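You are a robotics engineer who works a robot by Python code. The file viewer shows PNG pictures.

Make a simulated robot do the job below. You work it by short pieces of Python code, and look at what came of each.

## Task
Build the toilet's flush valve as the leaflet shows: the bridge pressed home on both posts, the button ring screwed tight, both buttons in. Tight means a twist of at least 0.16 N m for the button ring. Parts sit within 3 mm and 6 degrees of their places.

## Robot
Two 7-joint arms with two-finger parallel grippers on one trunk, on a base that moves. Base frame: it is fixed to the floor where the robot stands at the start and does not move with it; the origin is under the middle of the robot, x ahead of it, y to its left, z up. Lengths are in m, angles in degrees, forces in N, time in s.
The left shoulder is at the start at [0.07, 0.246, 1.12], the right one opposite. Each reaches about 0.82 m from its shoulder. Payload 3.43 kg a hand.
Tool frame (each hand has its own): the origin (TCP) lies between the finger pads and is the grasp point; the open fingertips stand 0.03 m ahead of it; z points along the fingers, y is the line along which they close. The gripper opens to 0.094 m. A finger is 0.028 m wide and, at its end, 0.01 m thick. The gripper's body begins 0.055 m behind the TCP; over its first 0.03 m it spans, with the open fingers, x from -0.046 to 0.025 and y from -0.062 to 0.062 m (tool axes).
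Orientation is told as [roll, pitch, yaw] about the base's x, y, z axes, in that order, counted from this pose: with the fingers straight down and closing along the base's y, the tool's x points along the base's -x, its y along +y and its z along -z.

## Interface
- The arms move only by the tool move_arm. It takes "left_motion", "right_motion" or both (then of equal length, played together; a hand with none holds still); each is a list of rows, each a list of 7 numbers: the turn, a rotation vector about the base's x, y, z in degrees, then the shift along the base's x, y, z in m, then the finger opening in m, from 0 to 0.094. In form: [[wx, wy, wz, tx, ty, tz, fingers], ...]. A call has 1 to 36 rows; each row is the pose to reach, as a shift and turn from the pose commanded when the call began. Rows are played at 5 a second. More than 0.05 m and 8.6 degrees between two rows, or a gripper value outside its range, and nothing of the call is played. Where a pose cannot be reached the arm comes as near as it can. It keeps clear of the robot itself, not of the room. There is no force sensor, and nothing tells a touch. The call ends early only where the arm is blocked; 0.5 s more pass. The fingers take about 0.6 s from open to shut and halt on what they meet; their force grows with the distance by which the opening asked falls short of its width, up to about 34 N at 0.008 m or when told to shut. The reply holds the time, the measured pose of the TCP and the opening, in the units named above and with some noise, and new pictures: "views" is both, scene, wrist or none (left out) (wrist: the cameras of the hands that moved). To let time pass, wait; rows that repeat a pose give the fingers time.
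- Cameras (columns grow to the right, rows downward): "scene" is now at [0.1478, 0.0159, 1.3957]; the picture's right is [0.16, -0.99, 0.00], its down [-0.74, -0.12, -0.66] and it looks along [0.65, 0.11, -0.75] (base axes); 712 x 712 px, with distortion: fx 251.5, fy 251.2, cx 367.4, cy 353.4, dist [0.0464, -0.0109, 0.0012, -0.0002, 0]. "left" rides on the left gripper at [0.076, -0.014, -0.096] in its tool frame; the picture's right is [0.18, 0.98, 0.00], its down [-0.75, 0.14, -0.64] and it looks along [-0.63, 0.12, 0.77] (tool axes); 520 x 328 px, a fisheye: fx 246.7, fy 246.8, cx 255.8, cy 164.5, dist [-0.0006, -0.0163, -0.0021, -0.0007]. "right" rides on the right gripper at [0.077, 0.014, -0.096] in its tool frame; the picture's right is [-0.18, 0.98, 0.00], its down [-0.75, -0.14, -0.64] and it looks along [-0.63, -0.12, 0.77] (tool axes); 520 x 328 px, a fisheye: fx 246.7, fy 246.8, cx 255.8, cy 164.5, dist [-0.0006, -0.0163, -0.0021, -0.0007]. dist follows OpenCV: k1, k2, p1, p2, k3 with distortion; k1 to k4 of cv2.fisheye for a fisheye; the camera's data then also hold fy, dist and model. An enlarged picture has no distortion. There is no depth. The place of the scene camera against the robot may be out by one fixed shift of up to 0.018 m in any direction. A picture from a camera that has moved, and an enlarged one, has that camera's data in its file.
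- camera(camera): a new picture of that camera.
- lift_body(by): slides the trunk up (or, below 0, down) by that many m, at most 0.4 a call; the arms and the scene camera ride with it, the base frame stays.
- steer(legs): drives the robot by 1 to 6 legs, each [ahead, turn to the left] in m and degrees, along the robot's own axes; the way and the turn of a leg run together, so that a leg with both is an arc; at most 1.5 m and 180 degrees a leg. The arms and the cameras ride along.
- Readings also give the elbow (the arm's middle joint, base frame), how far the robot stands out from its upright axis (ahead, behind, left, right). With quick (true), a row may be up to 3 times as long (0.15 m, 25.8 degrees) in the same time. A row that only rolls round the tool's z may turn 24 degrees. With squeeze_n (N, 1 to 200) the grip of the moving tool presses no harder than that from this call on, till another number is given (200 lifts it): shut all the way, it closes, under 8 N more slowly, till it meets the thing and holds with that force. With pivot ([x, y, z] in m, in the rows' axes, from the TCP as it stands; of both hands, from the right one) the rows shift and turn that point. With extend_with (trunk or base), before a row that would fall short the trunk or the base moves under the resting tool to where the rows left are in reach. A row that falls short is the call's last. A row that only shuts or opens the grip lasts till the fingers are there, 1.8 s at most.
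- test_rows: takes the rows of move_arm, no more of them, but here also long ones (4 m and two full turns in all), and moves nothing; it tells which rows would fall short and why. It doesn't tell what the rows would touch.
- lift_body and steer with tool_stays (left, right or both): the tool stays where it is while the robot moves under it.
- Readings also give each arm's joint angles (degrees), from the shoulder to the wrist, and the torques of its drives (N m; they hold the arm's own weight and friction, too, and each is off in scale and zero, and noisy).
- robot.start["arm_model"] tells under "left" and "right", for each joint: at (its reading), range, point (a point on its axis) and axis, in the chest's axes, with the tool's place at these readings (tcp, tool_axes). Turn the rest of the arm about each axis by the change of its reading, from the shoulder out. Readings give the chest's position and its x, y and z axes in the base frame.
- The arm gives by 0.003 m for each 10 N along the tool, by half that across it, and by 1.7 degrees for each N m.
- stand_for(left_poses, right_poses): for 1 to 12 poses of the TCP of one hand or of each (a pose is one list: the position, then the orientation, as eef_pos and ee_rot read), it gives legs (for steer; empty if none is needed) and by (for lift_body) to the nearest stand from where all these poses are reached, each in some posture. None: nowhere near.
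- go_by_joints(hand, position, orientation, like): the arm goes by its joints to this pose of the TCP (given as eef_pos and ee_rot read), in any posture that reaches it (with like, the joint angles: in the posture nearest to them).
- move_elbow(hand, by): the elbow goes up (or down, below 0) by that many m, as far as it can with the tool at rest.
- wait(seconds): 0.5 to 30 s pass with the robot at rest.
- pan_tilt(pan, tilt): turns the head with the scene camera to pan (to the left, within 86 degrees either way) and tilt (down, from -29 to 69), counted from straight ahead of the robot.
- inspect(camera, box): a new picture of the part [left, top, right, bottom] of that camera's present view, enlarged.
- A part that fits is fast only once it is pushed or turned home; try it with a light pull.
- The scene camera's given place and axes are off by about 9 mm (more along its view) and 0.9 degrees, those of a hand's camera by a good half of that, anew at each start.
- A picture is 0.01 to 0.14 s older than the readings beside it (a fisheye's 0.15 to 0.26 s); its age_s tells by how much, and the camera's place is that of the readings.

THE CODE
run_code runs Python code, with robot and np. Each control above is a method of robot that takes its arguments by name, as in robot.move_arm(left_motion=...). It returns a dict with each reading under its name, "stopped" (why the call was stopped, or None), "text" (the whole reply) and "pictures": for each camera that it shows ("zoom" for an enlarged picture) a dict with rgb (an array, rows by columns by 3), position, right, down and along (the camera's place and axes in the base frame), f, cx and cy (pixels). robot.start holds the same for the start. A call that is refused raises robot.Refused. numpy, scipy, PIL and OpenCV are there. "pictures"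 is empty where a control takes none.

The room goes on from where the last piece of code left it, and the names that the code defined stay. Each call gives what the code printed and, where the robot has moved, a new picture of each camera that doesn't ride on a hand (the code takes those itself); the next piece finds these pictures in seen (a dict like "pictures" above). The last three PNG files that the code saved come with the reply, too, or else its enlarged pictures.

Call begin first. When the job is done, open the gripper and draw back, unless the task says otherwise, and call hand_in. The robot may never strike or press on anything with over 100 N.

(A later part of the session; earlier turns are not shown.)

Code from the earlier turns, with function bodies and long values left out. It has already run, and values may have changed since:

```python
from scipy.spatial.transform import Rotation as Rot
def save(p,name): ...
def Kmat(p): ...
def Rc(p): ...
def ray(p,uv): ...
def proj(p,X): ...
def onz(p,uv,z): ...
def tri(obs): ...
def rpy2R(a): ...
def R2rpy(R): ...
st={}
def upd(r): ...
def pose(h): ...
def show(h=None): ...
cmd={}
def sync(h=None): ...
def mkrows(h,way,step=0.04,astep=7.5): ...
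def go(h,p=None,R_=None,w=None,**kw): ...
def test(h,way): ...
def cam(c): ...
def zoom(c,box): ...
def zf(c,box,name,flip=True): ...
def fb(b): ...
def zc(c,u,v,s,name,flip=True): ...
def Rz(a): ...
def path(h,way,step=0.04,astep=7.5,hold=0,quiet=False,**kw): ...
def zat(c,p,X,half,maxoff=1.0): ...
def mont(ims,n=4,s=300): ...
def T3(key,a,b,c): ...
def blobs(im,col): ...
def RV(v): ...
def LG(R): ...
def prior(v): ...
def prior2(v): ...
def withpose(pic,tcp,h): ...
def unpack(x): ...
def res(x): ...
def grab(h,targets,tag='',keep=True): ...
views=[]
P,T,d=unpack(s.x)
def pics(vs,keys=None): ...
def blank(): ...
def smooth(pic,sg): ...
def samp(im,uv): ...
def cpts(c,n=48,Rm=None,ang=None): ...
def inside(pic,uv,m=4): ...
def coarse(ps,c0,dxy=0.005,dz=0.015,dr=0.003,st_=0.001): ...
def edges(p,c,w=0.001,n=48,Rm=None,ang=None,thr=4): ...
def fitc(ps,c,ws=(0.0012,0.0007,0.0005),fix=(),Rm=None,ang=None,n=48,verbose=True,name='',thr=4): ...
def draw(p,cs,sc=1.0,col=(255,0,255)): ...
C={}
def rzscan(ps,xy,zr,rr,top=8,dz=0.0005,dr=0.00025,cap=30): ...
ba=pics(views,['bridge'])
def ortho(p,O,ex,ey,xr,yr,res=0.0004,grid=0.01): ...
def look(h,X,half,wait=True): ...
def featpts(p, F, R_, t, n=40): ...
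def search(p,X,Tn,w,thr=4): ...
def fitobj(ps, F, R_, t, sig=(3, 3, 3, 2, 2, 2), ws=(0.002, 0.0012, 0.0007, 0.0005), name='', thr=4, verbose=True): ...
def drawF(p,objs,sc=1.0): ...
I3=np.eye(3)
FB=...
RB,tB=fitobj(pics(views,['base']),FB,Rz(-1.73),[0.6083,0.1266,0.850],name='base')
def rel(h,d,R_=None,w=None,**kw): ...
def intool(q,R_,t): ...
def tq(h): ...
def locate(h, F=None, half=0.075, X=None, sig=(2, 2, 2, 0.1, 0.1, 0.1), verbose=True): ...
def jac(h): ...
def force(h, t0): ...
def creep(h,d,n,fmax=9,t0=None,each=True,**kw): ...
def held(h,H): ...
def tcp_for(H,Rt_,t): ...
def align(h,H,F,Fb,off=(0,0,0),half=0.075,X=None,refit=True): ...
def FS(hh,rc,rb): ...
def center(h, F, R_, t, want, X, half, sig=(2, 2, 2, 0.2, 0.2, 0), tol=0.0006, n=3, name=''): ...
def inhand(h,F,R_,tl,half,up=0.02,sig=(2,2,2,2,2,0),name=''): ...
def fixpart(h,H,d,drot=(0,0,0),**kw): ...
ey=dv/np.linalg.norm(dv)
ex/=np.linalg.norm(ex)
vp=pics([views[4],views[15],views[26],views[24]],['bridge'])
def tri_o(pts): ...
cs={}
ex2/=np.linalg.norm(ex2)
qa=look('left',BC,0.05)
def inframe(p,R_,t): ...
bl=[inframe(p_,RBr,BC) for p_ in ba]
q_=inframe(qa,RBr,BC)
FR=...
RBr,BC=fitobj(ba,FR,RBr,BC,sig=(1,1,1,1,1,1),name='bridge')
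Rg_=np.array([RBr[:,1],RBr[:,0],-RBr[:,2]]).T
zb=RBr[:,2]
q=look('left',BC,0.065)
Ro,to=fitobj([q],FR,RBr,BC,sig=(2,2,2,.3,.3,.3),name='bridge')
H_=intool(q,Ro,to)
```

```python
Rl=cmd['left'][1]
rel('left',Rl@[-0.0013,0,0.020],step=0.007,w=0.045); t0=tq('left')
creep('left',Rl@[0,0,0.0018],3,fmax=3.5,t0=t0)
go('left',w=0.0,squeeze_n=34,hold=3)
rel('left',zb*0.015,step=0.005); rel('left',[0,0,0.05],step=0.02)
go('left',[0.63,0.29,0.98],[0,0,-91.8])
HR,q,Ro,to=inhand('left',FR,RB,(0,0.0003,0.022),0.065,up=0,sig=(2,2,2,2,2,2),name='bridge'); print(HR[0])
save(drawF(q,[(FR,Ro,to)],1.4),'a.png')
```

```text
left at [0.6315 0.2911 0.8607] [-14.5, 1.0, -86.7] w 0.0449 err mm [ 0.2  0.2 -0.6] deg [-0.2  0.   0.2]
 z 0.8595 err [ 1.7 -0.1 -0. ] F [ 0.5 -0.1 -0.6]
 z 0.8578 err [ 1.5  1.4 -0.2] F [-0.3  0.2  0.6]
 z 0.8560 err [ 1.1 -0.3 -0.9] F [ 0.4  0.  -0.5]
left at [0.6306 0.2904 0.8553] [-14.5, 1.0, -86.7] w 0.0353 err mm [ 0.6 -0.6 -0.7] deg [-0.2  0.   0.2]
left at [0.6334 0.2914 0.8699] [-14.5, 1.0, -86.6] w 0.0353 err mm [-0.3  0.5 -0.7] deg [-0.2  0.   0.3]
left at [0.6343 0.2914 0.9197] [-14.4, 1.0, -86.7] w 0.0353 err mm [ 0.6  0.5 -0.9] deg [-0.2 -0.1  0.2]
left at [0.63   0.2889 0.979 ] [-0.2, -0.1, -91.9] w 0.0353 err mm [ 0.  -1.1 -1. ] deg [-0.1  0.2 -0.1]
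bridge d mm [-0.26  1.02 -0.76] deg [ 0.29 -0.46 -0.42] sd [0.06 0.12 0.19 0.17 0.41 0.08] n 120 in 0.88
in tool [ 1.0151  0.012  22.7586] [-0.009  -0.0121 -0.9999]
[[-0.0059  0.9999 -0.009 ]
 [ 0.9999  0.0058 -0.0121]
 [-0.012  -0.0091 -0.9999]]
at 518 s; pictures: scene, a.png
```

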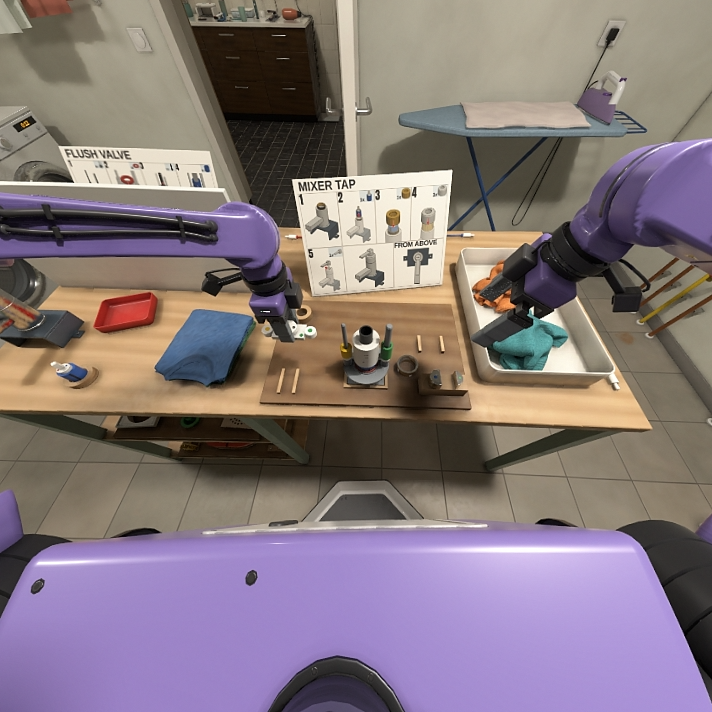

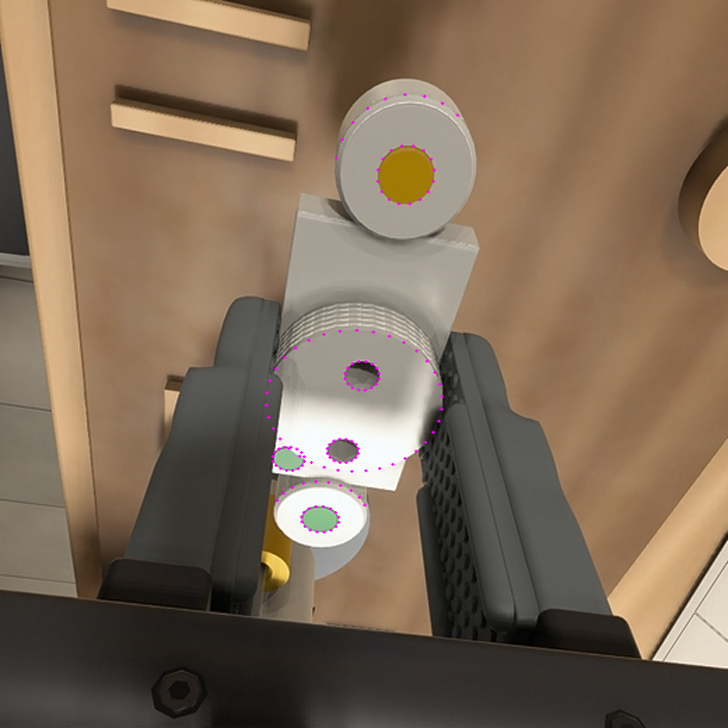

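```python
Rl=RV(np.radians([0,0.0,0]))@RB@HR[0].T; e_=R2rpy(Rl); print(e_); e_[0]*=0.4; Rl=rpy2R(e_)
go('right',[0.56,-0.05,1.05],[0,-38,66])
go('left',[0.625,0.25,1.07],Rl,step=0.03); go('left',tcp_for(HR,Rl,[tB[0],tB[1],1.04]),step=0.03); go('left',tcp_for(HR,Rl,[tB[0],tB[1],1.020]),step=0.01)
FA=[FB[0]]+[('s',(0,0.045),0.072,0.138,0.0045),('s',(0,-0.045),0.087,0.138,0.007),('c',(0,0,0.1025),0.029,'top'),('c',(0,0,0.1308),0.0139,'top'),('c',(0,0.045,0.0685),0.013,'top'),('c',(0,-0.045,0.0835),0.013,'top')]
q,Rb,tb,Ro,to,d=align('left',HR,FR,FA,[0,0,0.1533],X=tB+[0,0.025,0.13],half=0.075)
FRs=FR+[('c',(0,0.045,-0.0134),0.0124,'bot'),('c',(0,-0.045,-0.0134),0.0124,'bot'),('l',(-0.018,-0.034,-0.0134),(-0.018,0.034,-0.0134)),('l',(-0.018,-0.034,-0.0134),(-0.018,-0.034,-0.0035))]
qr=look('right',tB+[0,0,0.145],0.065); Rb2,tb2=fitobj([qr],FA[1:]+FB[-2:],RB,tB,sig=(1,1,1,.1,.1,.1),name='base')
Ro2,to2=fitobj([qr],FRs,Ro,to-tb+tb2,sig=(.5,.5,1,.5,.7,.3),name='bridge side'); print((tb2+[0,0,0.1533]-to2)*1e3,np.degrees(LG(Ro2@Rb2.T)))
save(np.hstack([drawF(q,[(FA,Rb,tb),(FR,Ro,to)],1.25),drawF(qr,[(FA+FB[-2:],Rb2,tb2),(FRs,Ro2,to2)],1.25)[::-1,::-1]]),'a.png')
qs=zat('scene',cam('scene'),tB+[0,0,0.12],0.07); save(drawF(qs,[(FA,RB,tB)],1.0),'b.png')
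```

```text
[ -0.6909  -0.4866 -91.488 ]
right at [ 0.5596 -0.0499  1.0481] [-0.2, -38.3, 66.0] w 0.0935 err mm [-0.4  0.1 -1.9] deg [ 0.2 -0.3 -0.1]
left at [0.6239 0.2511 1.0708] [0.0, -0.6, -91.4] w 0.0353 err mm [-1.1  1.1  0.8] deg [-0.1 -0.3  0.1]
left at [0.6088 0.1256 1.0628] [0.0, -0.6, -91.4] w 0.0353 err mm [ 0.5 -0.2  0. ] deg [-0.1 -0.3  0.1]
left at [0.6074 0.1257 1.0429] [0.0, -0.6, -91.4] w 0.0353 err mm [-0.9 -0.1  0.1] deg [-0.1 -0.3  0.1]
base d mm [-0.38  0.55 -0.66] deg [-0.01  0.09 -0.01] sd [0.07 0.09 0.25 0.07 0.04 0.07] n 158 in 0.5
held d mm [ 0.01 -0.07 -0.13] deg [-0.04  0.01 -0.  ] sd [0.05 0.11 0.16 0.14 0.25 0.07] n 118 in 0.86
target - part mm [ -0.09   0.76 -16.96] part tilt [-0.27 -0.74  0.09]
base d mm [-0.62  0.33 -0.85] deg [-0.11 -0.02 -0.21] sd [0.22 0.43 0.17 0.07 0.07 0.06] n 151 in 0.58
bridge side d mm [0.13 0.4  0.73] deg [ 0.06  0.12 -0.1 ] sd [0.16 0.41 0.08 0.08 0.22 0.14] n 165 in 0.64
[ -0.2193   0.3544 -17.6926] [-0.1143 -0.5152  0.1854]
at 524 s; pictures: scene, a.png, b.png
```

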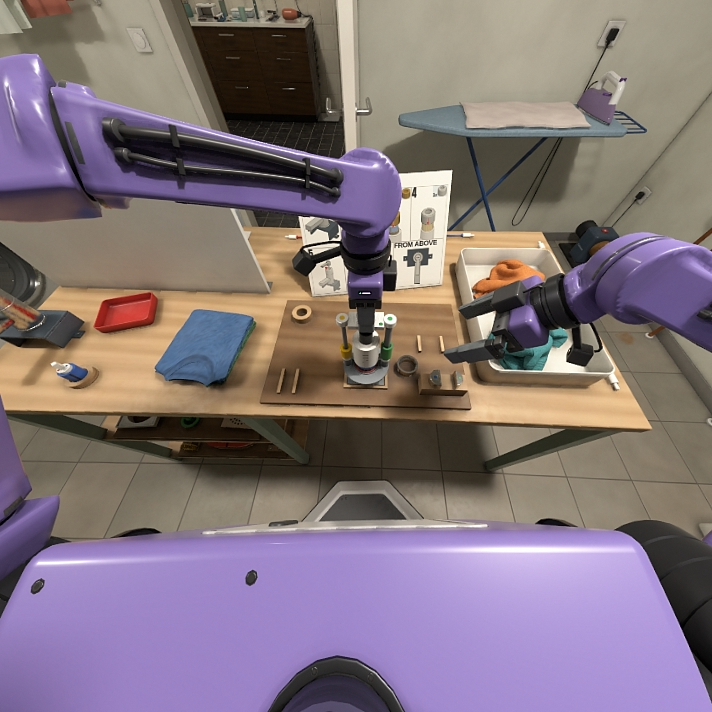

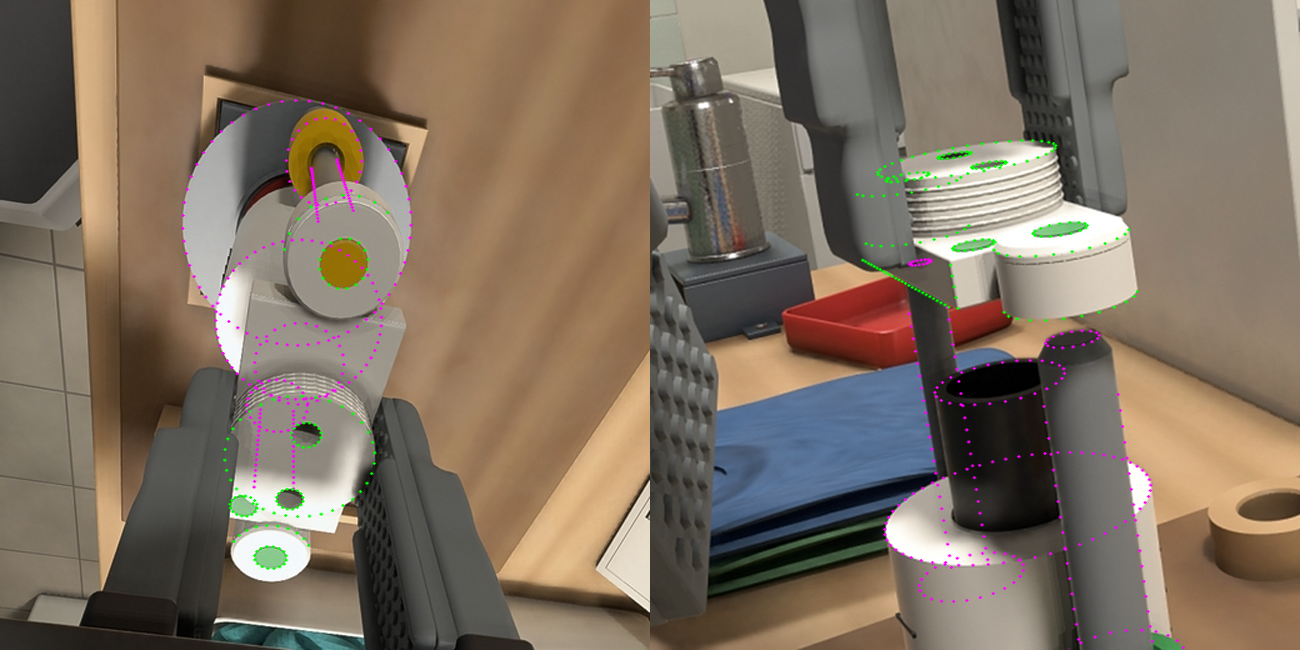

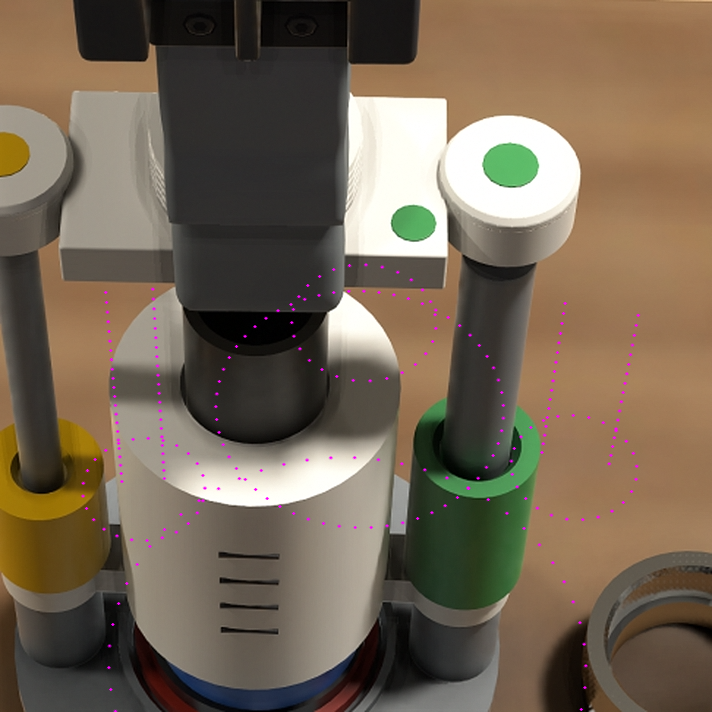

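```python
fixpart('left',HR,[-0.0001,0.0005,-0.004],(0.15,0.55,-0.1))
q,Rb,tb,Ro,to,d=align('left',HR,FR,FA,[0,0,0.1533],X=tB+[0,0.025,0.13],half=0.075)
rel('left',[d[0]*0.7,d[1]*0.7,-0.001],quiet=True); t0=tq('left'); zg=cmd['left'][0][2]+0.001+d[2]; print('expected home z',zg)
ok=creep('left',[0,0,-0.001],18,fmax=12,t0=t0)
def sideb():
    qr=look('right',tB+[0,0,0.145],0.065); Rb2,tb2=fitobj([qr],FA[1:],RB,tB,sig=(1,1,1,.1,.1,.1),name='base')
    Rh,th=held('left',HR); Ro2,to2=fitobj([qr],FRs,Rh,th,sig=(1,1,3,1,1,.5),ws=(0.004,0.002,0.001,0.0006),name='bridge side'); print('bridge - base',(to2-tb2)*1e3,np.degrees(LG(Ro2@Rb2.T))); return drawF(qr,[(FA,Rb2,tb2),(FRs,Ro2,to2)],1.4)[::-1,::-1].copy()
save(sideb(),'a.png')
```

```text
base d mm [ 0.28  0.18 -0.12] deg [-0.08  0.1  -0.02] sd [0.07 0.1  0.28 0.07 0.05 0.08] n 139 in 0.52
held d mm [ 0.   -0.05 -0.11] deg [-0.02  0.02 -0.01] sd [0.05 0.12 0.17 0.14 0.24 0.07] n 117 in 0.87
target - part mm [ -0.41  -0.16 -12.49] part tilt [ 0.23 -0.15  0.01]
expected home z 1.0262741905937591
 z 1.0368 err [ 1.1  0.4 -0.8] F [ 0.1 -0.  -0.4]
 z 1.0358 err [ 1.   0.4 -0.2] F [-0.1  0.3  0.3]
 z 1.0348 err [ 0.2 -0.1 -0.5] F [-0.1  0.2  0. ]
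 z 1.0338 err [-0.9  1.2  0.2] F [-0.7  0.7  1.2]
 z 1.0328 err [ 0.  -0.  -0.4] F [ 0.2  0.  -0.3]
 z 1.0318 err [ 0.1  1.5 -0.6] F [-0.8  1.3 -0.4]
 z 1.0308 err [0.1 1.5 0.4] F [-0.4  1.3 -1.7]
 z 1.0298 err [1.5 1.1 0.6] F [-1.   2.1 -1.4]
 z 1.0288 err [ 0.5  1.4 -0.5] F [-1.2  1.7  0.9]
 z 1.0278 err [ 0.   0.5 -0.8] F [-0.2  1.1 -0.7]
 z 1.0268 err [ 0.7  2.3 -0.8] F [-1.1  1.7  0.3]
 z 1.0258 err [0.5 1.8 0.1] F [-2.   3.6 -1.2]
 z 1.0248 err [0.4 1.9 1.1] F [-2.4  3.4 -1.6]
 z 1.0238 err [-0.1  0.8  3.7] F [-2.2  3.1 -3.7]
 z 1.0228 err [-0.2  0.5  4.6] F [-3.2  3.4 -5.6]
 z 1.0218 err [0.1 0.5 5.5] F [-2.8  4.4 -7.6]
 z 1.0208 err [0.3 0.4 6.5] F [ -2.8   3.2 -13.3]
 contact
base d mm [ 0.11  1.3  -0.56] deg [-0.07 -0.06 -0.14] sd [0.22 0.51 0.22 0.08 0.07 0.06] n 114 in 0.76
bridge side d mm [-0.48 -0.43  0.93] deg [-0.79 -0.06  0.52] sd [0.28 0.74 0.2  0.13 0.33 0.18] n 112 in 0.47
bridge - base [ -0.973   -1.3368 149.4789] [-0.5785  0.1417  0.5648]
at 536 s; pictures: scene, a.png
```

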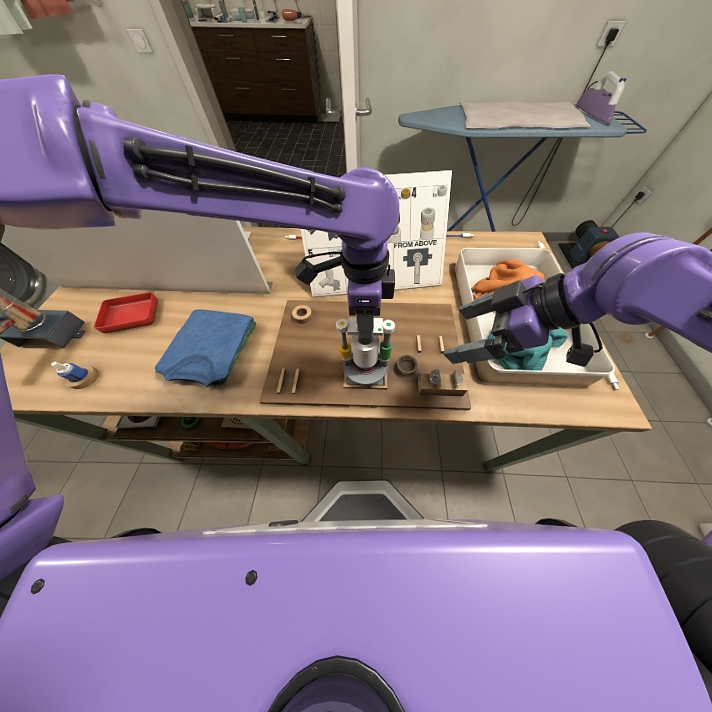

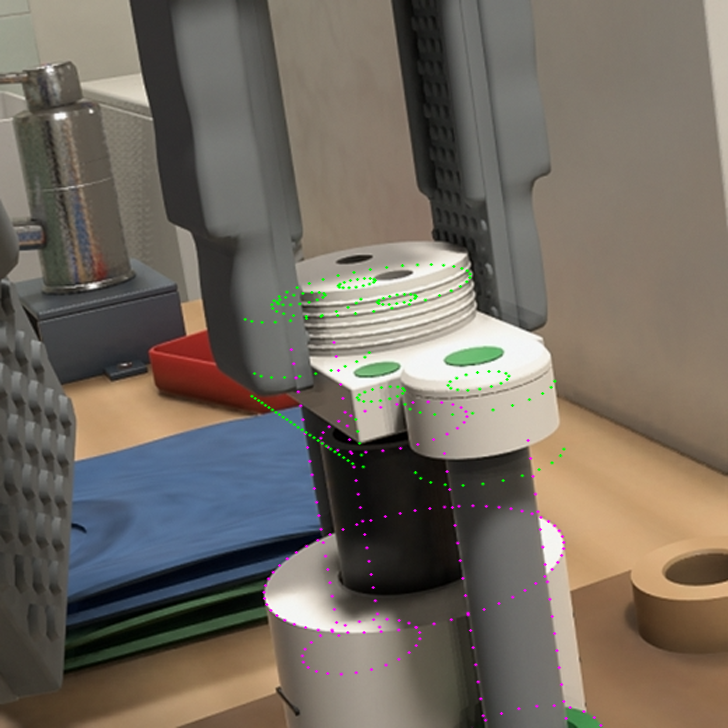

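```python
def sideb(z0=None):
    qr=look('right',tB+[0,0,0.145],0.065); Rb2,tb2=fitobj([qr],FA[1:],RB,tB,sig=(1,1,1,.1,.1,.1),name='base',verbose=False)
    Ro2,to2=fitobj([qr],FRs,Rb2,tb2+[0,0,z0 or 0.154],sig=(.5,.5,3,1,1,.5),ws=(0.003,0.002,0.001,0.0006),name='bridge side'); print('bridge - base',(to2-tb2)*1e3,np.degrees(LG(Ro2@Rb2.T))); return drawF(qr,[(FA,Rb2,tb2),(FRs,Ro2,to2)],1.25)[::-1,::-1].copy()
a=sideb()
ok=creep('left',[0,0,-0.0012],8,fmax=34,t0=t0)
b=sideb(); save(np.hstack([a,b]),'a.png'); print(st['left_eef_pos'])
```

```text
bridge side d mm [-0.16  0.28 -0.34] deg [-0.01 -0.13  0.27] sd [0.16 0.42 0.1  0.1  0.24 0.16] n 159 in 0.72
bridge - base [ -0.1632   0.2784 153.6601] [-0.0136 -0.1286  0.266 ]
 z 1.0196 err [0.2 0.4 7.7] F [ -3.2   3.2 -15.1]
 z 1.0184 err [0.3 0.3 8.8] F [ -1.6   1.2 -16.9]
 z 1.0172 err [ 0.3  0.3 10. ] F [ -3.    0.7 -19.5]
 z 1.0160 err [ 0.2  0.3 11.2] F [ -3.2   0.2 -22. ]
 z 1.0148 err [ 0.3  0.3 12.4] F [ -2.8   2.3 -22.7]
 z 1.0136 err [ 0.3  0.3 13.6] F [ -2.3   0.  -25.6]
 z 1.0124 err [ 0.2  0.4 14.7] F [ -4.3   1.4 -29.6]
Traceback (most recent call last):
  File "code46", line 17, in creep
    rel(h,d,quiet=True,**kw); F=force(h,t0); e=(pose(h)[0]-cmd[h][0])*1e3
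    ~~~^^^^^^^^^^^^^^^^^^^^^
  File "code44", line 2, in rel
    def rel(h,d,R_=None,w=None,**kw): return go(h,cmd[h][0]+np.array(d,float),R_,w,**kw)
                                             ~~^^^^^^^^^^^^^^^^^^^^^^^^^^^^^^^^^^^^^^^^^
  File "code10", line 30, in go
    return path(h,[(p,R_,w)],**kw)
  File "code25", line 13, in path
    sync(h); raise RuntimeError('move fell short or stopped')
             ^^^^^^^^^^^^^^^^^^^^^^^^^^^^^^^^^^^^^^^^^^^^^^^^
RuntimeError: move fell short or stopped
at 540 s; pictures: scene, 1132_zoom.png
```

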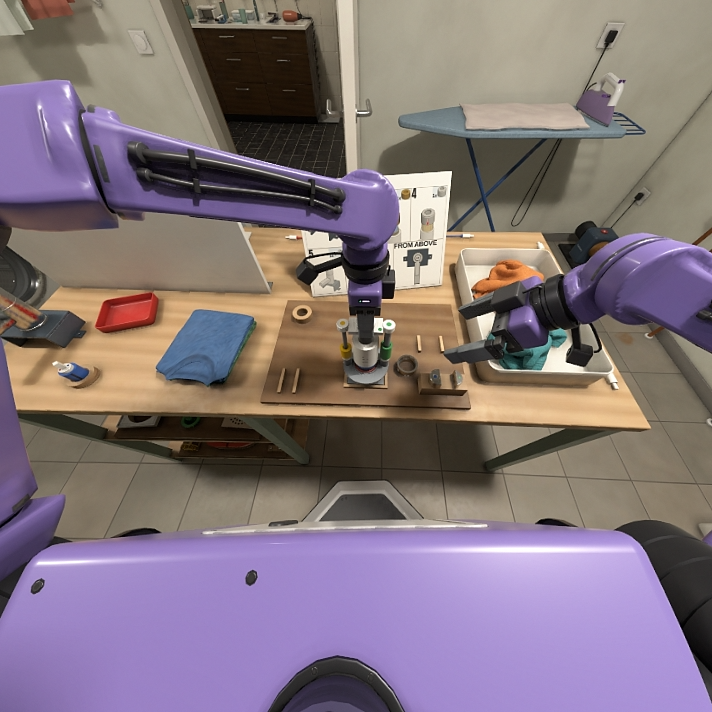

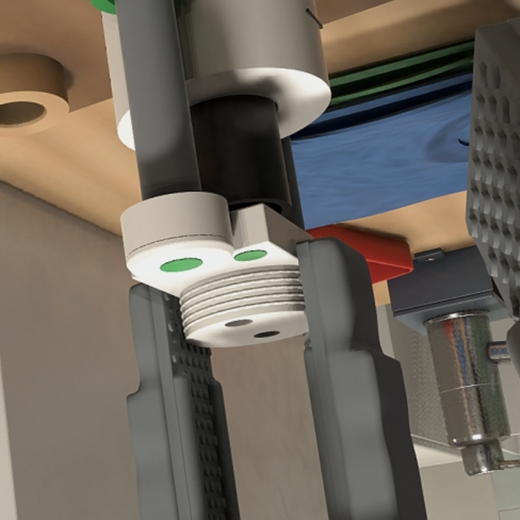

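```python
print(st['left_eef_pos'],force('left',t0))
cmd['left']=(np.array([cmd['left'][0][0]-0.0002,cmd['left'][0][1]-0.0004,1.0112]),cmd['left'][1])
rel('left',[0,0,0.008],step=0.004); print(force('left',t0))
creep('left',[0,0,0.002],4,fmax=40,t0=t0)
creep('left',[0,0,0.001],5,fmax=9,t0=t0)
save(sideb(),'a.png')
```

```text
[0.6084, 0.1265, 1.0271] [ -2.3534  -0.5731 -31.3749]
left at [0.6085 0.1265 1.0271] [-0.3, -0.6, -91.5] w 0.0354 err mm [0.3 0.4 7.9] deg [ 0.   0.1 -0.1]
[ -1.3752   0.9312 -12.4639]
 z 1.0212 err [0.3 0.3 5.9] F [-1.5  0.1 -7.5]
 z 1.0232 err [0.4 0.4 3.9] F [-1.9  2.1 -2.7]
 z 1.0252 err [0.3 0.5 1.9] F [-2.6  2.1  0.8]
 z 1.0272 err [ 0.4  0.7 -0. ] F [-3.   2.5  2. ]
 z 1.0282 err [ 1.6  1.5 -2. ] F [-2.1  3.1  5.7]
 z 1.0292 err [ 1.6  1.5 -2.7] F [-1.8  2.4  5.2]
 z 1.0302 err [ 1.3  1.5 -1.6] F [-1.2  1.4  4.4]
 z 1.0312 err [ 1.2  1.9 -2.2] F [-2.2  2.5  5.1]
 z 1.0322 err [-0.   2.  -1.9] F [-2.5  3.   6.1]
bridge side d mm [ 0.42 -0.18 -0.07] deg [-1.04  0.09 -0.23] sd [0.19 0.44 0.12 0.11 0.32 0.17] n 105 in 0.5
bridge - base [  0.4184  -0.1795 153.9293] [-1.0419  0.0871 -0.2334]
at 546 s; pictures: scene, a.png
```

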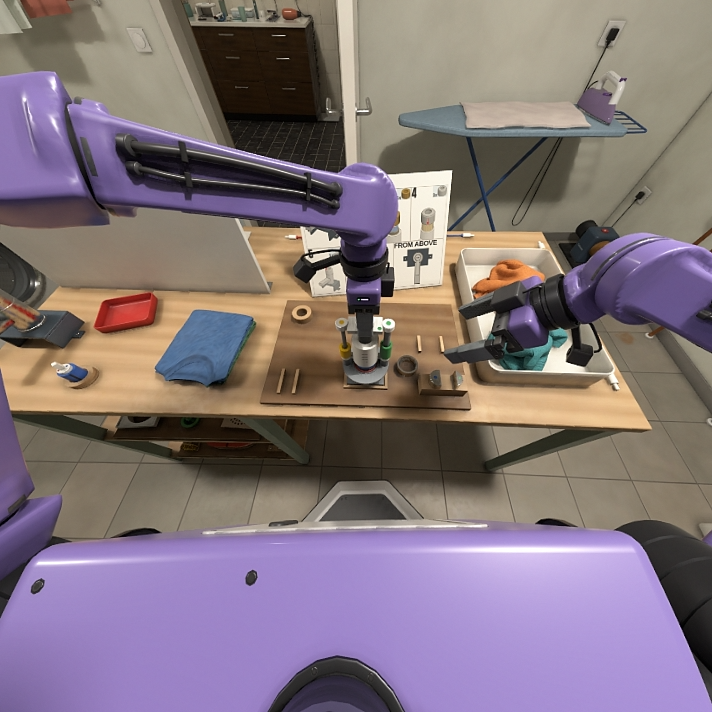

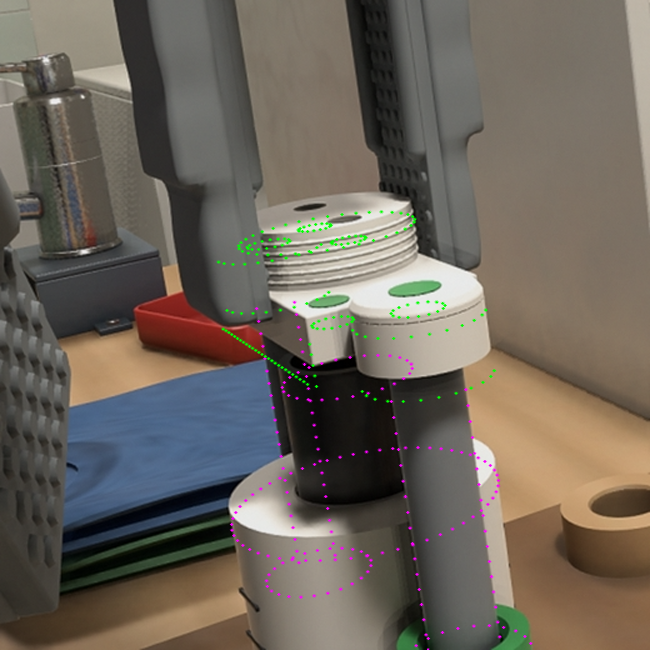

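```python
qr=look('right',tB+[0,0,0.07],0.11)
FL=[FB[0],('c',(0,-0.045,0.0283),0.010,'near'),('c',(0,-0.045,0.0385),0.013,'near'),('c',(0,-0.045,0.0835),0.013,'top'),('c',(0,0,0.1025),0.029,'top'),('c',(0,0,0.003),0.032,'near')]
for z0 in(0,0.002,0.004): fitobj([qr],FL,RB,tB+[0,0,z0],sig=(1,1,2,.3,.3,.1),name='base from %.3f'%z0)
FH=[('c',(0,0,0.0201),0.027,'top')]
fitobj([qr],[('c',(0,0,0.024),0.026),('c',(0,0,0.024),0.022)],I3,np.r_[C['ring_o'][:2],0.816],sig=(1,1,2,0,0,0),name='ring (fixed ref)')
q2=look('right',tB+[0,0,-0.015],0.07,wait=False)
save(np.hstack([drawF(qr,[(FL,RB,tB)],1.25)[::-1,::-1],drawF(q2,[],1.25)[::-1,::-1]]),'a.png')
```

```text
base from 0.000 d mm [-1.   -0.27  1.08] deg [ 0.09 -0.05 -0.01] sd [0.16 0.28 0.25 0.16 0.13 0.1 ] n 88 in 0.4
base from 0.002 d mm [-1.17 -0.48  2.19] deg [ 0.18  0.08 -0.  ] sd [0.14 0.37 0.31 0.16 0.12 0.09] n 90 in 0.31
base from 0.004 d mm [-0.21  1.98  0.63] deg [-0.17  0.11 -0.  ] sd [0.08 0.17 0.14 0.06 0.05 0.08] n 144 in 0.79
ring (fixed ref) d mm [ 0.32  0.78 -0.14] deg [0. 0. 0.] sd [0.27 0.42 0.49 0.   0.   0.  ] n 56 in 0.88
at 547 s; pictures: scene, a.png
```

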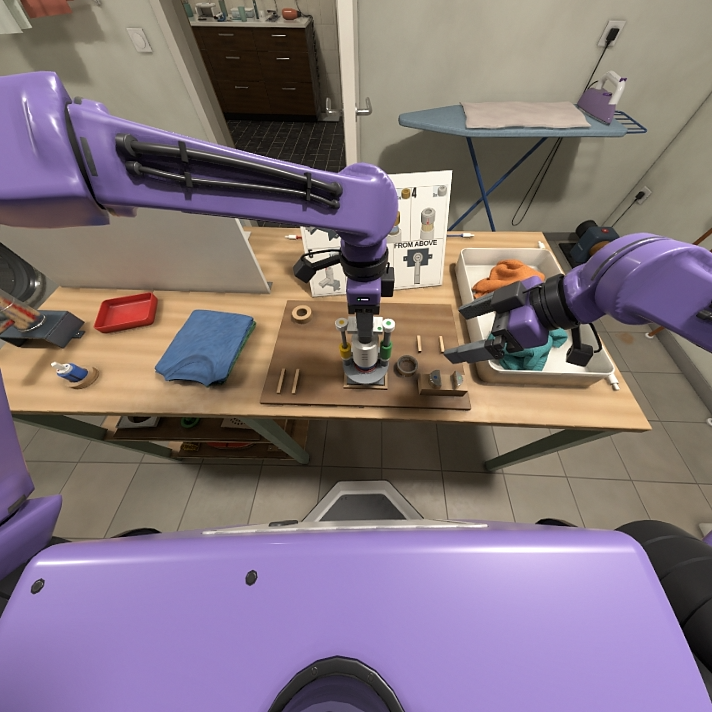

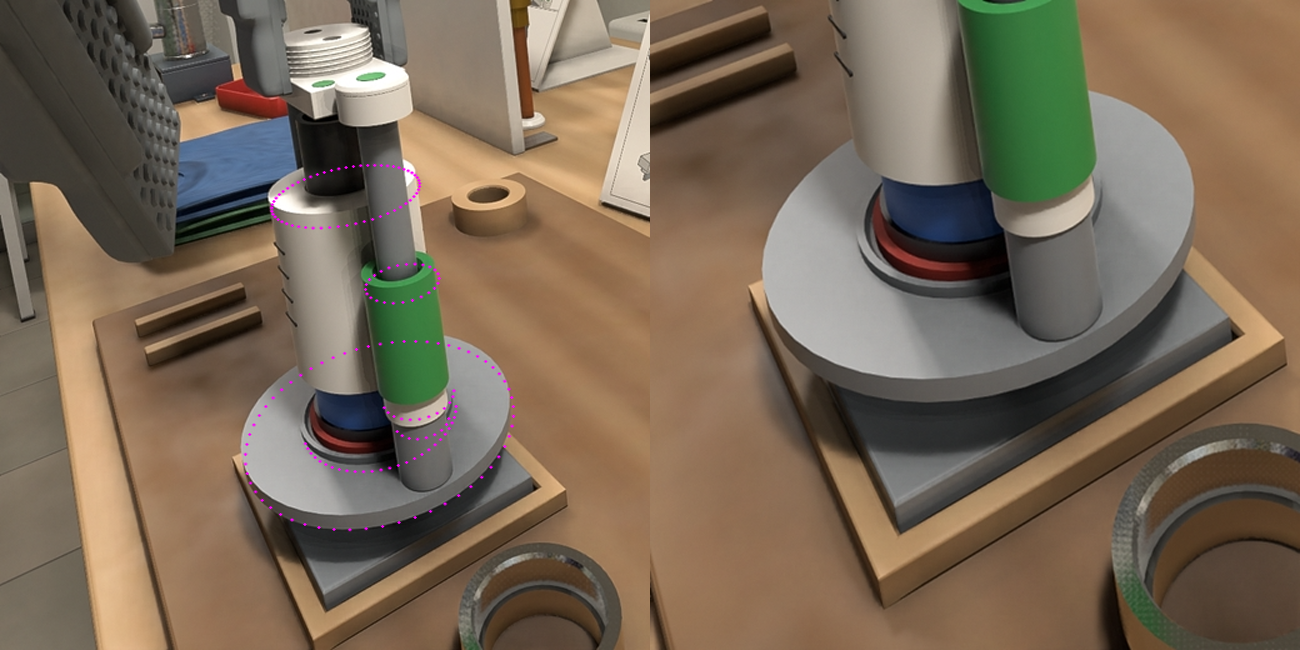

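```python
creep('left',[0,-0.0001,-0.001],10,fmax=9,t0=t0)
qr=look('right',tB+[0,0,0.07],0.11)
Rb2,tb2=fitobj([qr],FL,RB,tB,sig=(1,1,2,.3,.3,.3),name='base'); fitobj([qr],[('c',(0,0,0.024),0.026),('c',(0,0,0.024),0.022)],I3,np.r_[C['ring_o'][:2],0.816],sig=(1,1,2,0,0,0),name='ring (fixed ref)')
q2=look('right',tB+[0,0,-0.015],0.07,wait=False)
save(np.hstack([drawF(qr,[(FL,Rb2,tb2)],1.25)[::-1,::-1],drawF(q2,[],1.25)[::-1,::-1]]),'a.png')
```

```text
z 1.0312 err [-0.   2.  -0.6] F [-2.4  2.3  4.2]
 z 1.0302 err [ 1.1  0.6 -2. ] F [-1.6  1.6  3.3]
 z 1.0292 err [ 0.8  1.5 -0.5] F [-0.9  0.9  3.1]
 z 1.0282 err [ 0.7  0.7 -2.2] F [-1.4  1.4  2.2]
 z 1.0272 err [ 0.7  1.  -1.6] F [-1.4  0.8  2. ]
 z 1.0262 err [0.6 1.  0.2] F [-1.4  1.2  0.8]
 z 1.0252 err [0.7 1.  1.2] F [-0.1  1.1 -2.5]
 z 1.0242 err [0.4 1.1 2.2] F [-0.4  0.9 -3.8]
 z 1.0232 err [0.1 1.2 3.1] F [ 0.3 -0.6 -6.8]
 z 1.0222 err [0.3 1.9 3.3] F [ 0.3 -0.9 -8.9]
base d mm [-0.17  2.02  0.3 ] deg [ 0.24 -0.17 -0.03] sd [0.08 0.17 0.14 0.05 0.05 0.12] n 147 in 0.75
ring (fixed ref) d mm [0.51 0.98 0.2 ] deg [0. 0. 0.] sd [0.28 0.42 0.49 0.   0.   0.  ] n 61 in 0.79
at 552 s; pictures: scene, a.png
```

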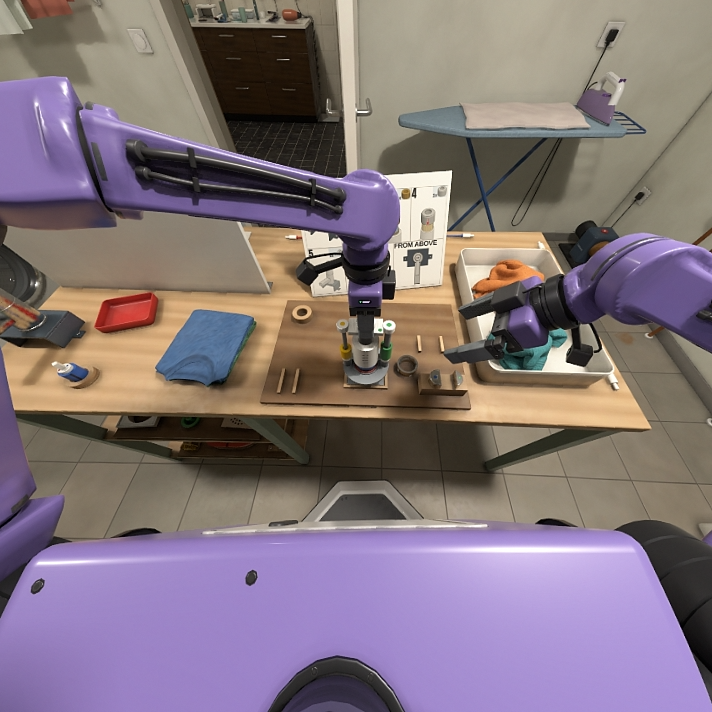

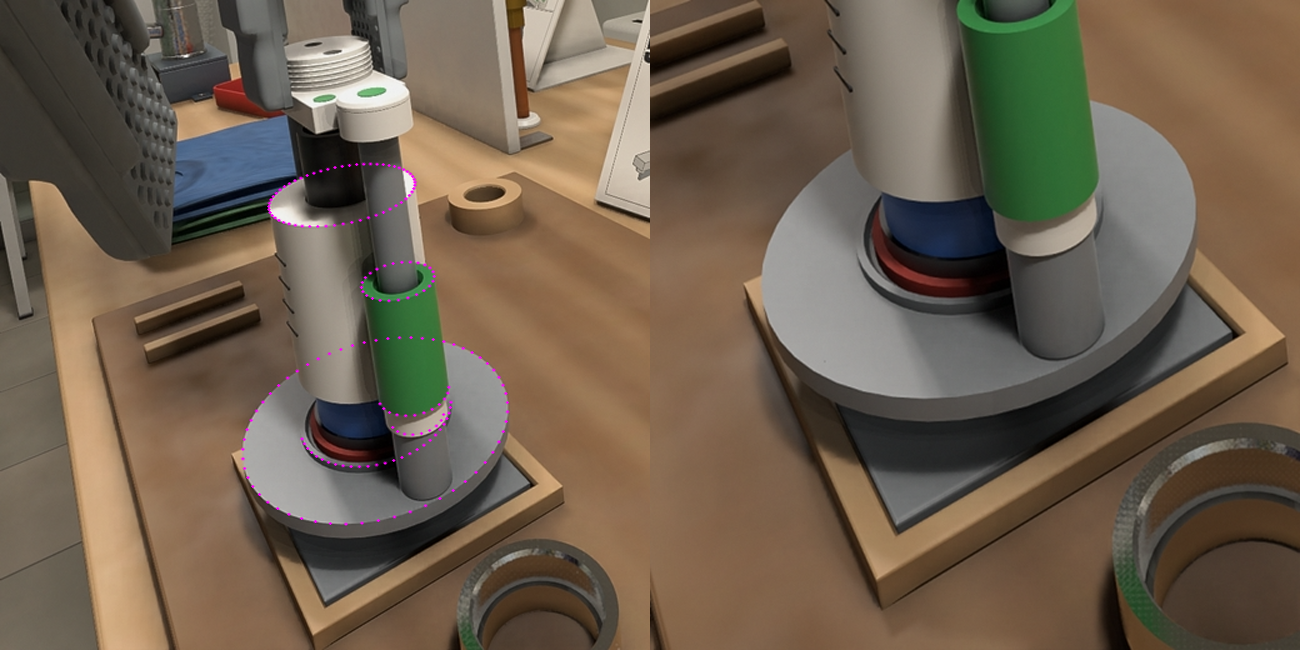

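```python
rel('left',[0,0.0008,0.0035],quiet=True); go('left',w=0.052,hold=2); rel('left',[0,0,0.04],step=0.01)
VT={'top':(tB+[0,0,0.15],0.065),'low':(tB+[0,0,0.03],0.08),'ring':(np.r_[C['ring_o'][:2],0.83],0.05),'buttons':(np.array([0.557,-0.055,0.87]),0.06)}
v2=[]
go('right',[0.58,-0.10,1.08],[0,-20,70])
for P_,a in [([0.608,0.14,1.085],[0,0,-90]),([0.60,0.14,1.085],[0,0,-40]),([0.59,0.127,1.085],[0,0,0])]:
    go('left',P_,a,0.094,quiet=True); v2.append(grab('left',VT,keep=False))
go('left',[0.60,0.32,1.10],[0,-15,-60],quiet=True); go('left',[0.56,0.31,1.06],[0,-38,-66],quiet=True); v2.append(grab('left',VT,keep=False))
for P_,a in [([0.608,0.11,1.085],[0,0,90]),([0.60,0.11,1.085],[0,0,45]),([0.60,0.06,1.085],[0,0,56])]:
    go('right',P_,a,quiet=True); v2.append(grab('right',VT,keep=False))
for v in v2: v['T']=prior2(v)
RB0,tB0=RB.copy(),tB.copy()
RB,tB=fitobj(pics(v2,['low']),FL+FA[1:3],RB,tB+[0,0.001,0],sig=(1,1,1,.3,.3,.5),name='base')
RBr,BC=fitobj(pics(v2,['top']),FR,RB,tB+[0,0,0.1535],sig=(1,1,1,1,1,1),name='bridge'); print(tB,BC-tB,np.degrees(LG(RB)),np.degrees(LG(RBr)))
FN=[('c',(0,0,0.024),0.026,'top'),('c',(0,0,0.024),0.022),('c',(0,0,0.0225),0.021,'far'),('c',(0,0,0.012),0.019,'far')]
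tN=np.r_[C['ring_o'][:2],0.816]; fitobj(pics(v2,['ring']),FN,I3,tN,sig=(1,1,1,0,0,0),name='ring')
save(mont([drawF(p_,[(FR,RBr,BC)]) for p_ in pics(v2[2:5],['top'])],3,420),'a.png')
```

```text
left at [0.608  0.1278 1.0253] [-1.1, -0.5, -91.4] w 0.0516 err mm [-0.2  1.9 -0.4] deg [ 0.1  0.9 -0. ]
left at [0.6072 0.1271 1.0663] [-1.1, -0.5, -91.5] w 0.0516 err mm [-1.   1.2  0.6] deg [ 0.1  0.9 -0.1]
right at [ 0.5808 -0.0998  1.0803] [-0.6, -20.2, 69.9] w 0.0935 err mm [0.8 0.2 0.3] deg [-0.  -0.6 -0.3]
base d mm [-0.72 -0.43 -0.27] deg [0.01 0.04 0.16] sd [0.03 0.04 0.07 0.03 0.02 0.04] n 1077 in 0.37
bridge d mm [ 0.06 -0.2  -0.48] deg [-0.12 -0.17 -0.05] sd [0.03 0.02 0.03 0.06 0.17 0.04] n 863 in 0.55
[0.6075 0.1272 0.8497] [ 0.0001 -0.0002  0.153 ] [ 0.0366  0.0386 -1.661 ] [-0.079  -0.1364 -1.7076]
ring d mm [-0.07 -0.53  0.31] deg [ 0. -0.  0.] sd [0.03 0.03 0.08 0.   0.   0.  ] n 480 in 0.56
at 575 s; pictures: scene, a.png
```

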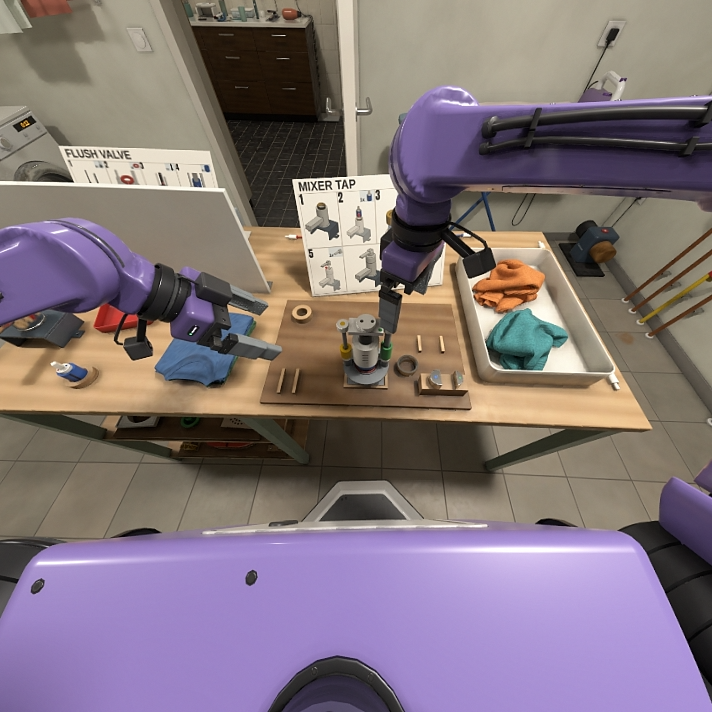

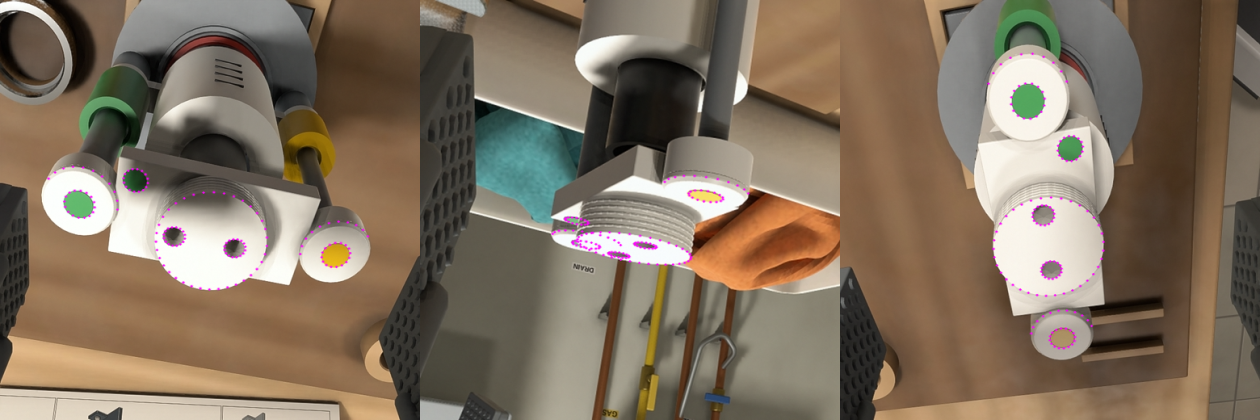

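```python
def rebias(h):
    ev=[v for v in v2 if v['h']==h]
    dp=np.mean([ (v['read'][0]+prior(v)[0])/2-v['cmd'][0] for v in ev],0); dr=np.mean([LG(v['cmd'][1].T@v['read'][1]) for v in ev],0); print(h,dp*1e3,np.degrees(dr))
    cmd[h]=(cmd[h][0]+dp,cmd[h][1]@RV(dr))
rebias('left');rebias('right')
go('right',[tN[0],tN[1]-0.004,1.05],[0,0,56.2],0.066); go('right',[tN[0],tN[1]-0.002,0.975],step=0.015); t0=tq('right')
ok=creep('right',[0,0.0002,-0.01],9,fmax=4.5,t0=t0,each=False)
q,Rn,tn=center('right',FN,I3,tN,(-0.0003,0.0002,-0.069),tN+[0,0,0.02],0.045,n=1)
ql=look('left',[0.61,0.06,0.98],0.11)
save(np.hstack([drawF(q,[(FN,Rn,tn)],1.1),drawF(ql,[],1.1)[::-1,::-1]]),'a.png')
```

```text
left [-0.8384  0.2435 -0.3052] [0.5457 0.176  0.2335]
right [-0.021  1.716  1.226] [ 0.3003 -0.1997  0.1339]
right at [0.6118 0.0187 1.0499] [0.2, 0.0, 56.5] w 0.0685 err mm [-0.4 -0.7 -0.1] deg [0.1 0.2 0.3]
right at [0.6125 0.0205 0.975 ] [0.3, 0.0, 56.5] w 0.0658 err mm [ 0.3 -0.9  0. ] deg [0.2 0.2 0.3]
 z 0.8850 err [ 0.6 -1.9 -1. ] F [-0.9 -0.2  1.2]
 off [-1.1   2.04  0.66]
at 586 s; pictures: scene, a.png
```

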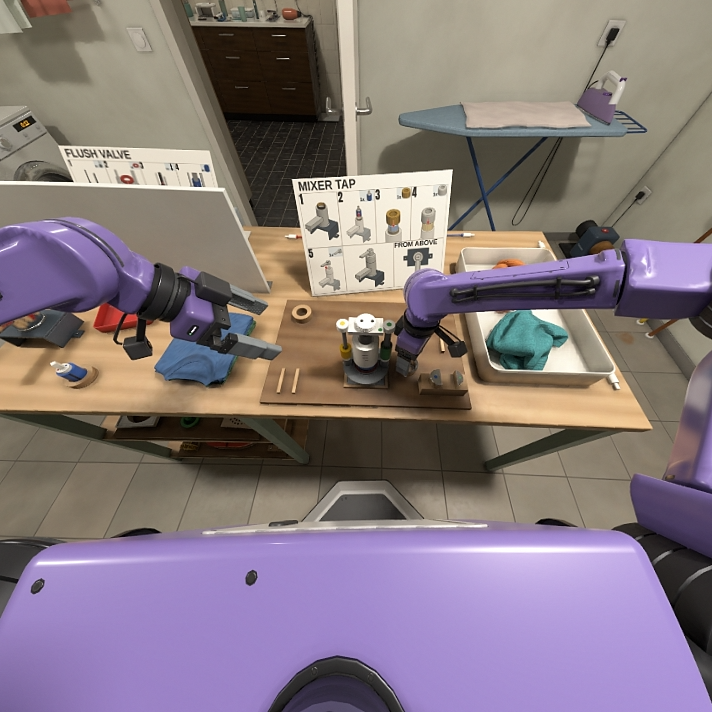

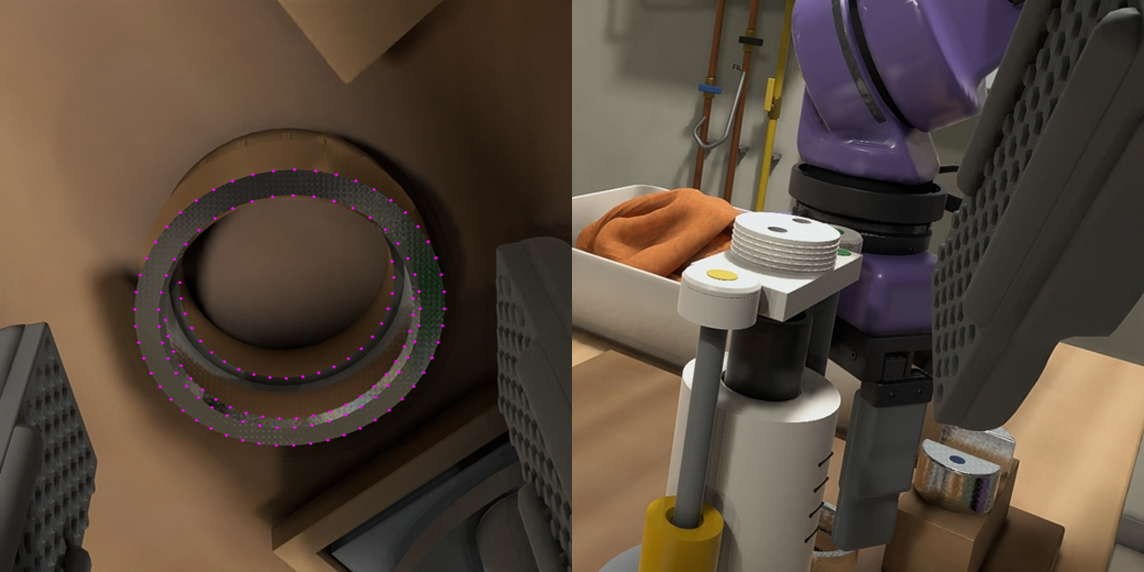

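```python
rel('right',[-0.0009,0.0016,-0.004],quiet=True)
ok=creep('right',[0,0,-0.0057],4,fmax=4.5,t0=t0)
assert ok
q,Rn,tn=center('right',FN,I3,tN,(-0.0003,0.0002,-0.0415),tN+[0,0,0.02],0.045,n=2,tol=0.0008)
go('right',w=0.0,squeeze_n=25,hold=3)
rel('right',[0,0,0.012],step=0.006); rel('right',[0,-0.008,0.04],step=0.015); rel('right',[0,0,0.18],step=0.025)
HN,q,Rn,tn=inhand('right',FN,I3,(0,0.0004,0.0415),0.045,name='ring')
save(drawF(q,[(FN,Rn,tn)],1.2),'a.png')
test('right',[([BC[0],BC[1],1.085],None,None),(None,[0,0,150],None),(None,[0,0,240],None)]); show('right')
```

```text
z 0.8753 err [ 0.1 -1.3 -0.7] F [-1.  -0.3  1.1]
 z 0.8696 err [ 0.2 -2.6  0.4] F [-1.3 -0.4  0.8]
 z 0.8639 err [ 1.8 -2.3 -1. ] F [-1.1 -0.3  1.1]
 z 0.8582 err [ 0.8 -2.1 -0.8] F [-1.2 -0.3  1.1]
 off [ 0.04 -0.07 -0.33]
right at [0.6125 0.0229 0.8579] [0.2, 0.1, 56.4] w 0.051 err mm [ 1.2 -1.9 -0.3] deg [0.  0.2 0.2]
right at [0.6116 0.0241 0.8701] [0.2, 0.1, 56.4] w 0.051 err mm [ 0.3 -0.7 -0.1] deg [0.  0.2 0.2]
right at [0.6111 0.0169 0.9098] [0.2, 0.1, 56.4] w 0.051 err mm [-0.2  0.1 -0.4] deg [0.  0.2 0.2]
right at [0.6105 0.0175 1.0892] [0.2, 0.1, 56.4] w 0.051 err mm [-0.8  0.7 -1. ] deg [0.  0.2 0.2]
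ring d mm [-0.07 -0.24 -0.02] deg [-0.21 -0.01 -0.  ] sd [0.17 0.19 0.24 0.24 0.26 0.  ] n 133 in 0.88
in tool [ 0.2409  0.3239 41.5187] [-0.0017  0.0069 -1.    ]
18 every row is in reach
right [0.6109, 0.0173, 1.0888] [0.2, 0.1, 56.4] 0.051 J [135.0, 37.6, 62.8, 107.2, -24.7, -101.0, 35.0]
at 596 s; pictures: scene, a.png
```

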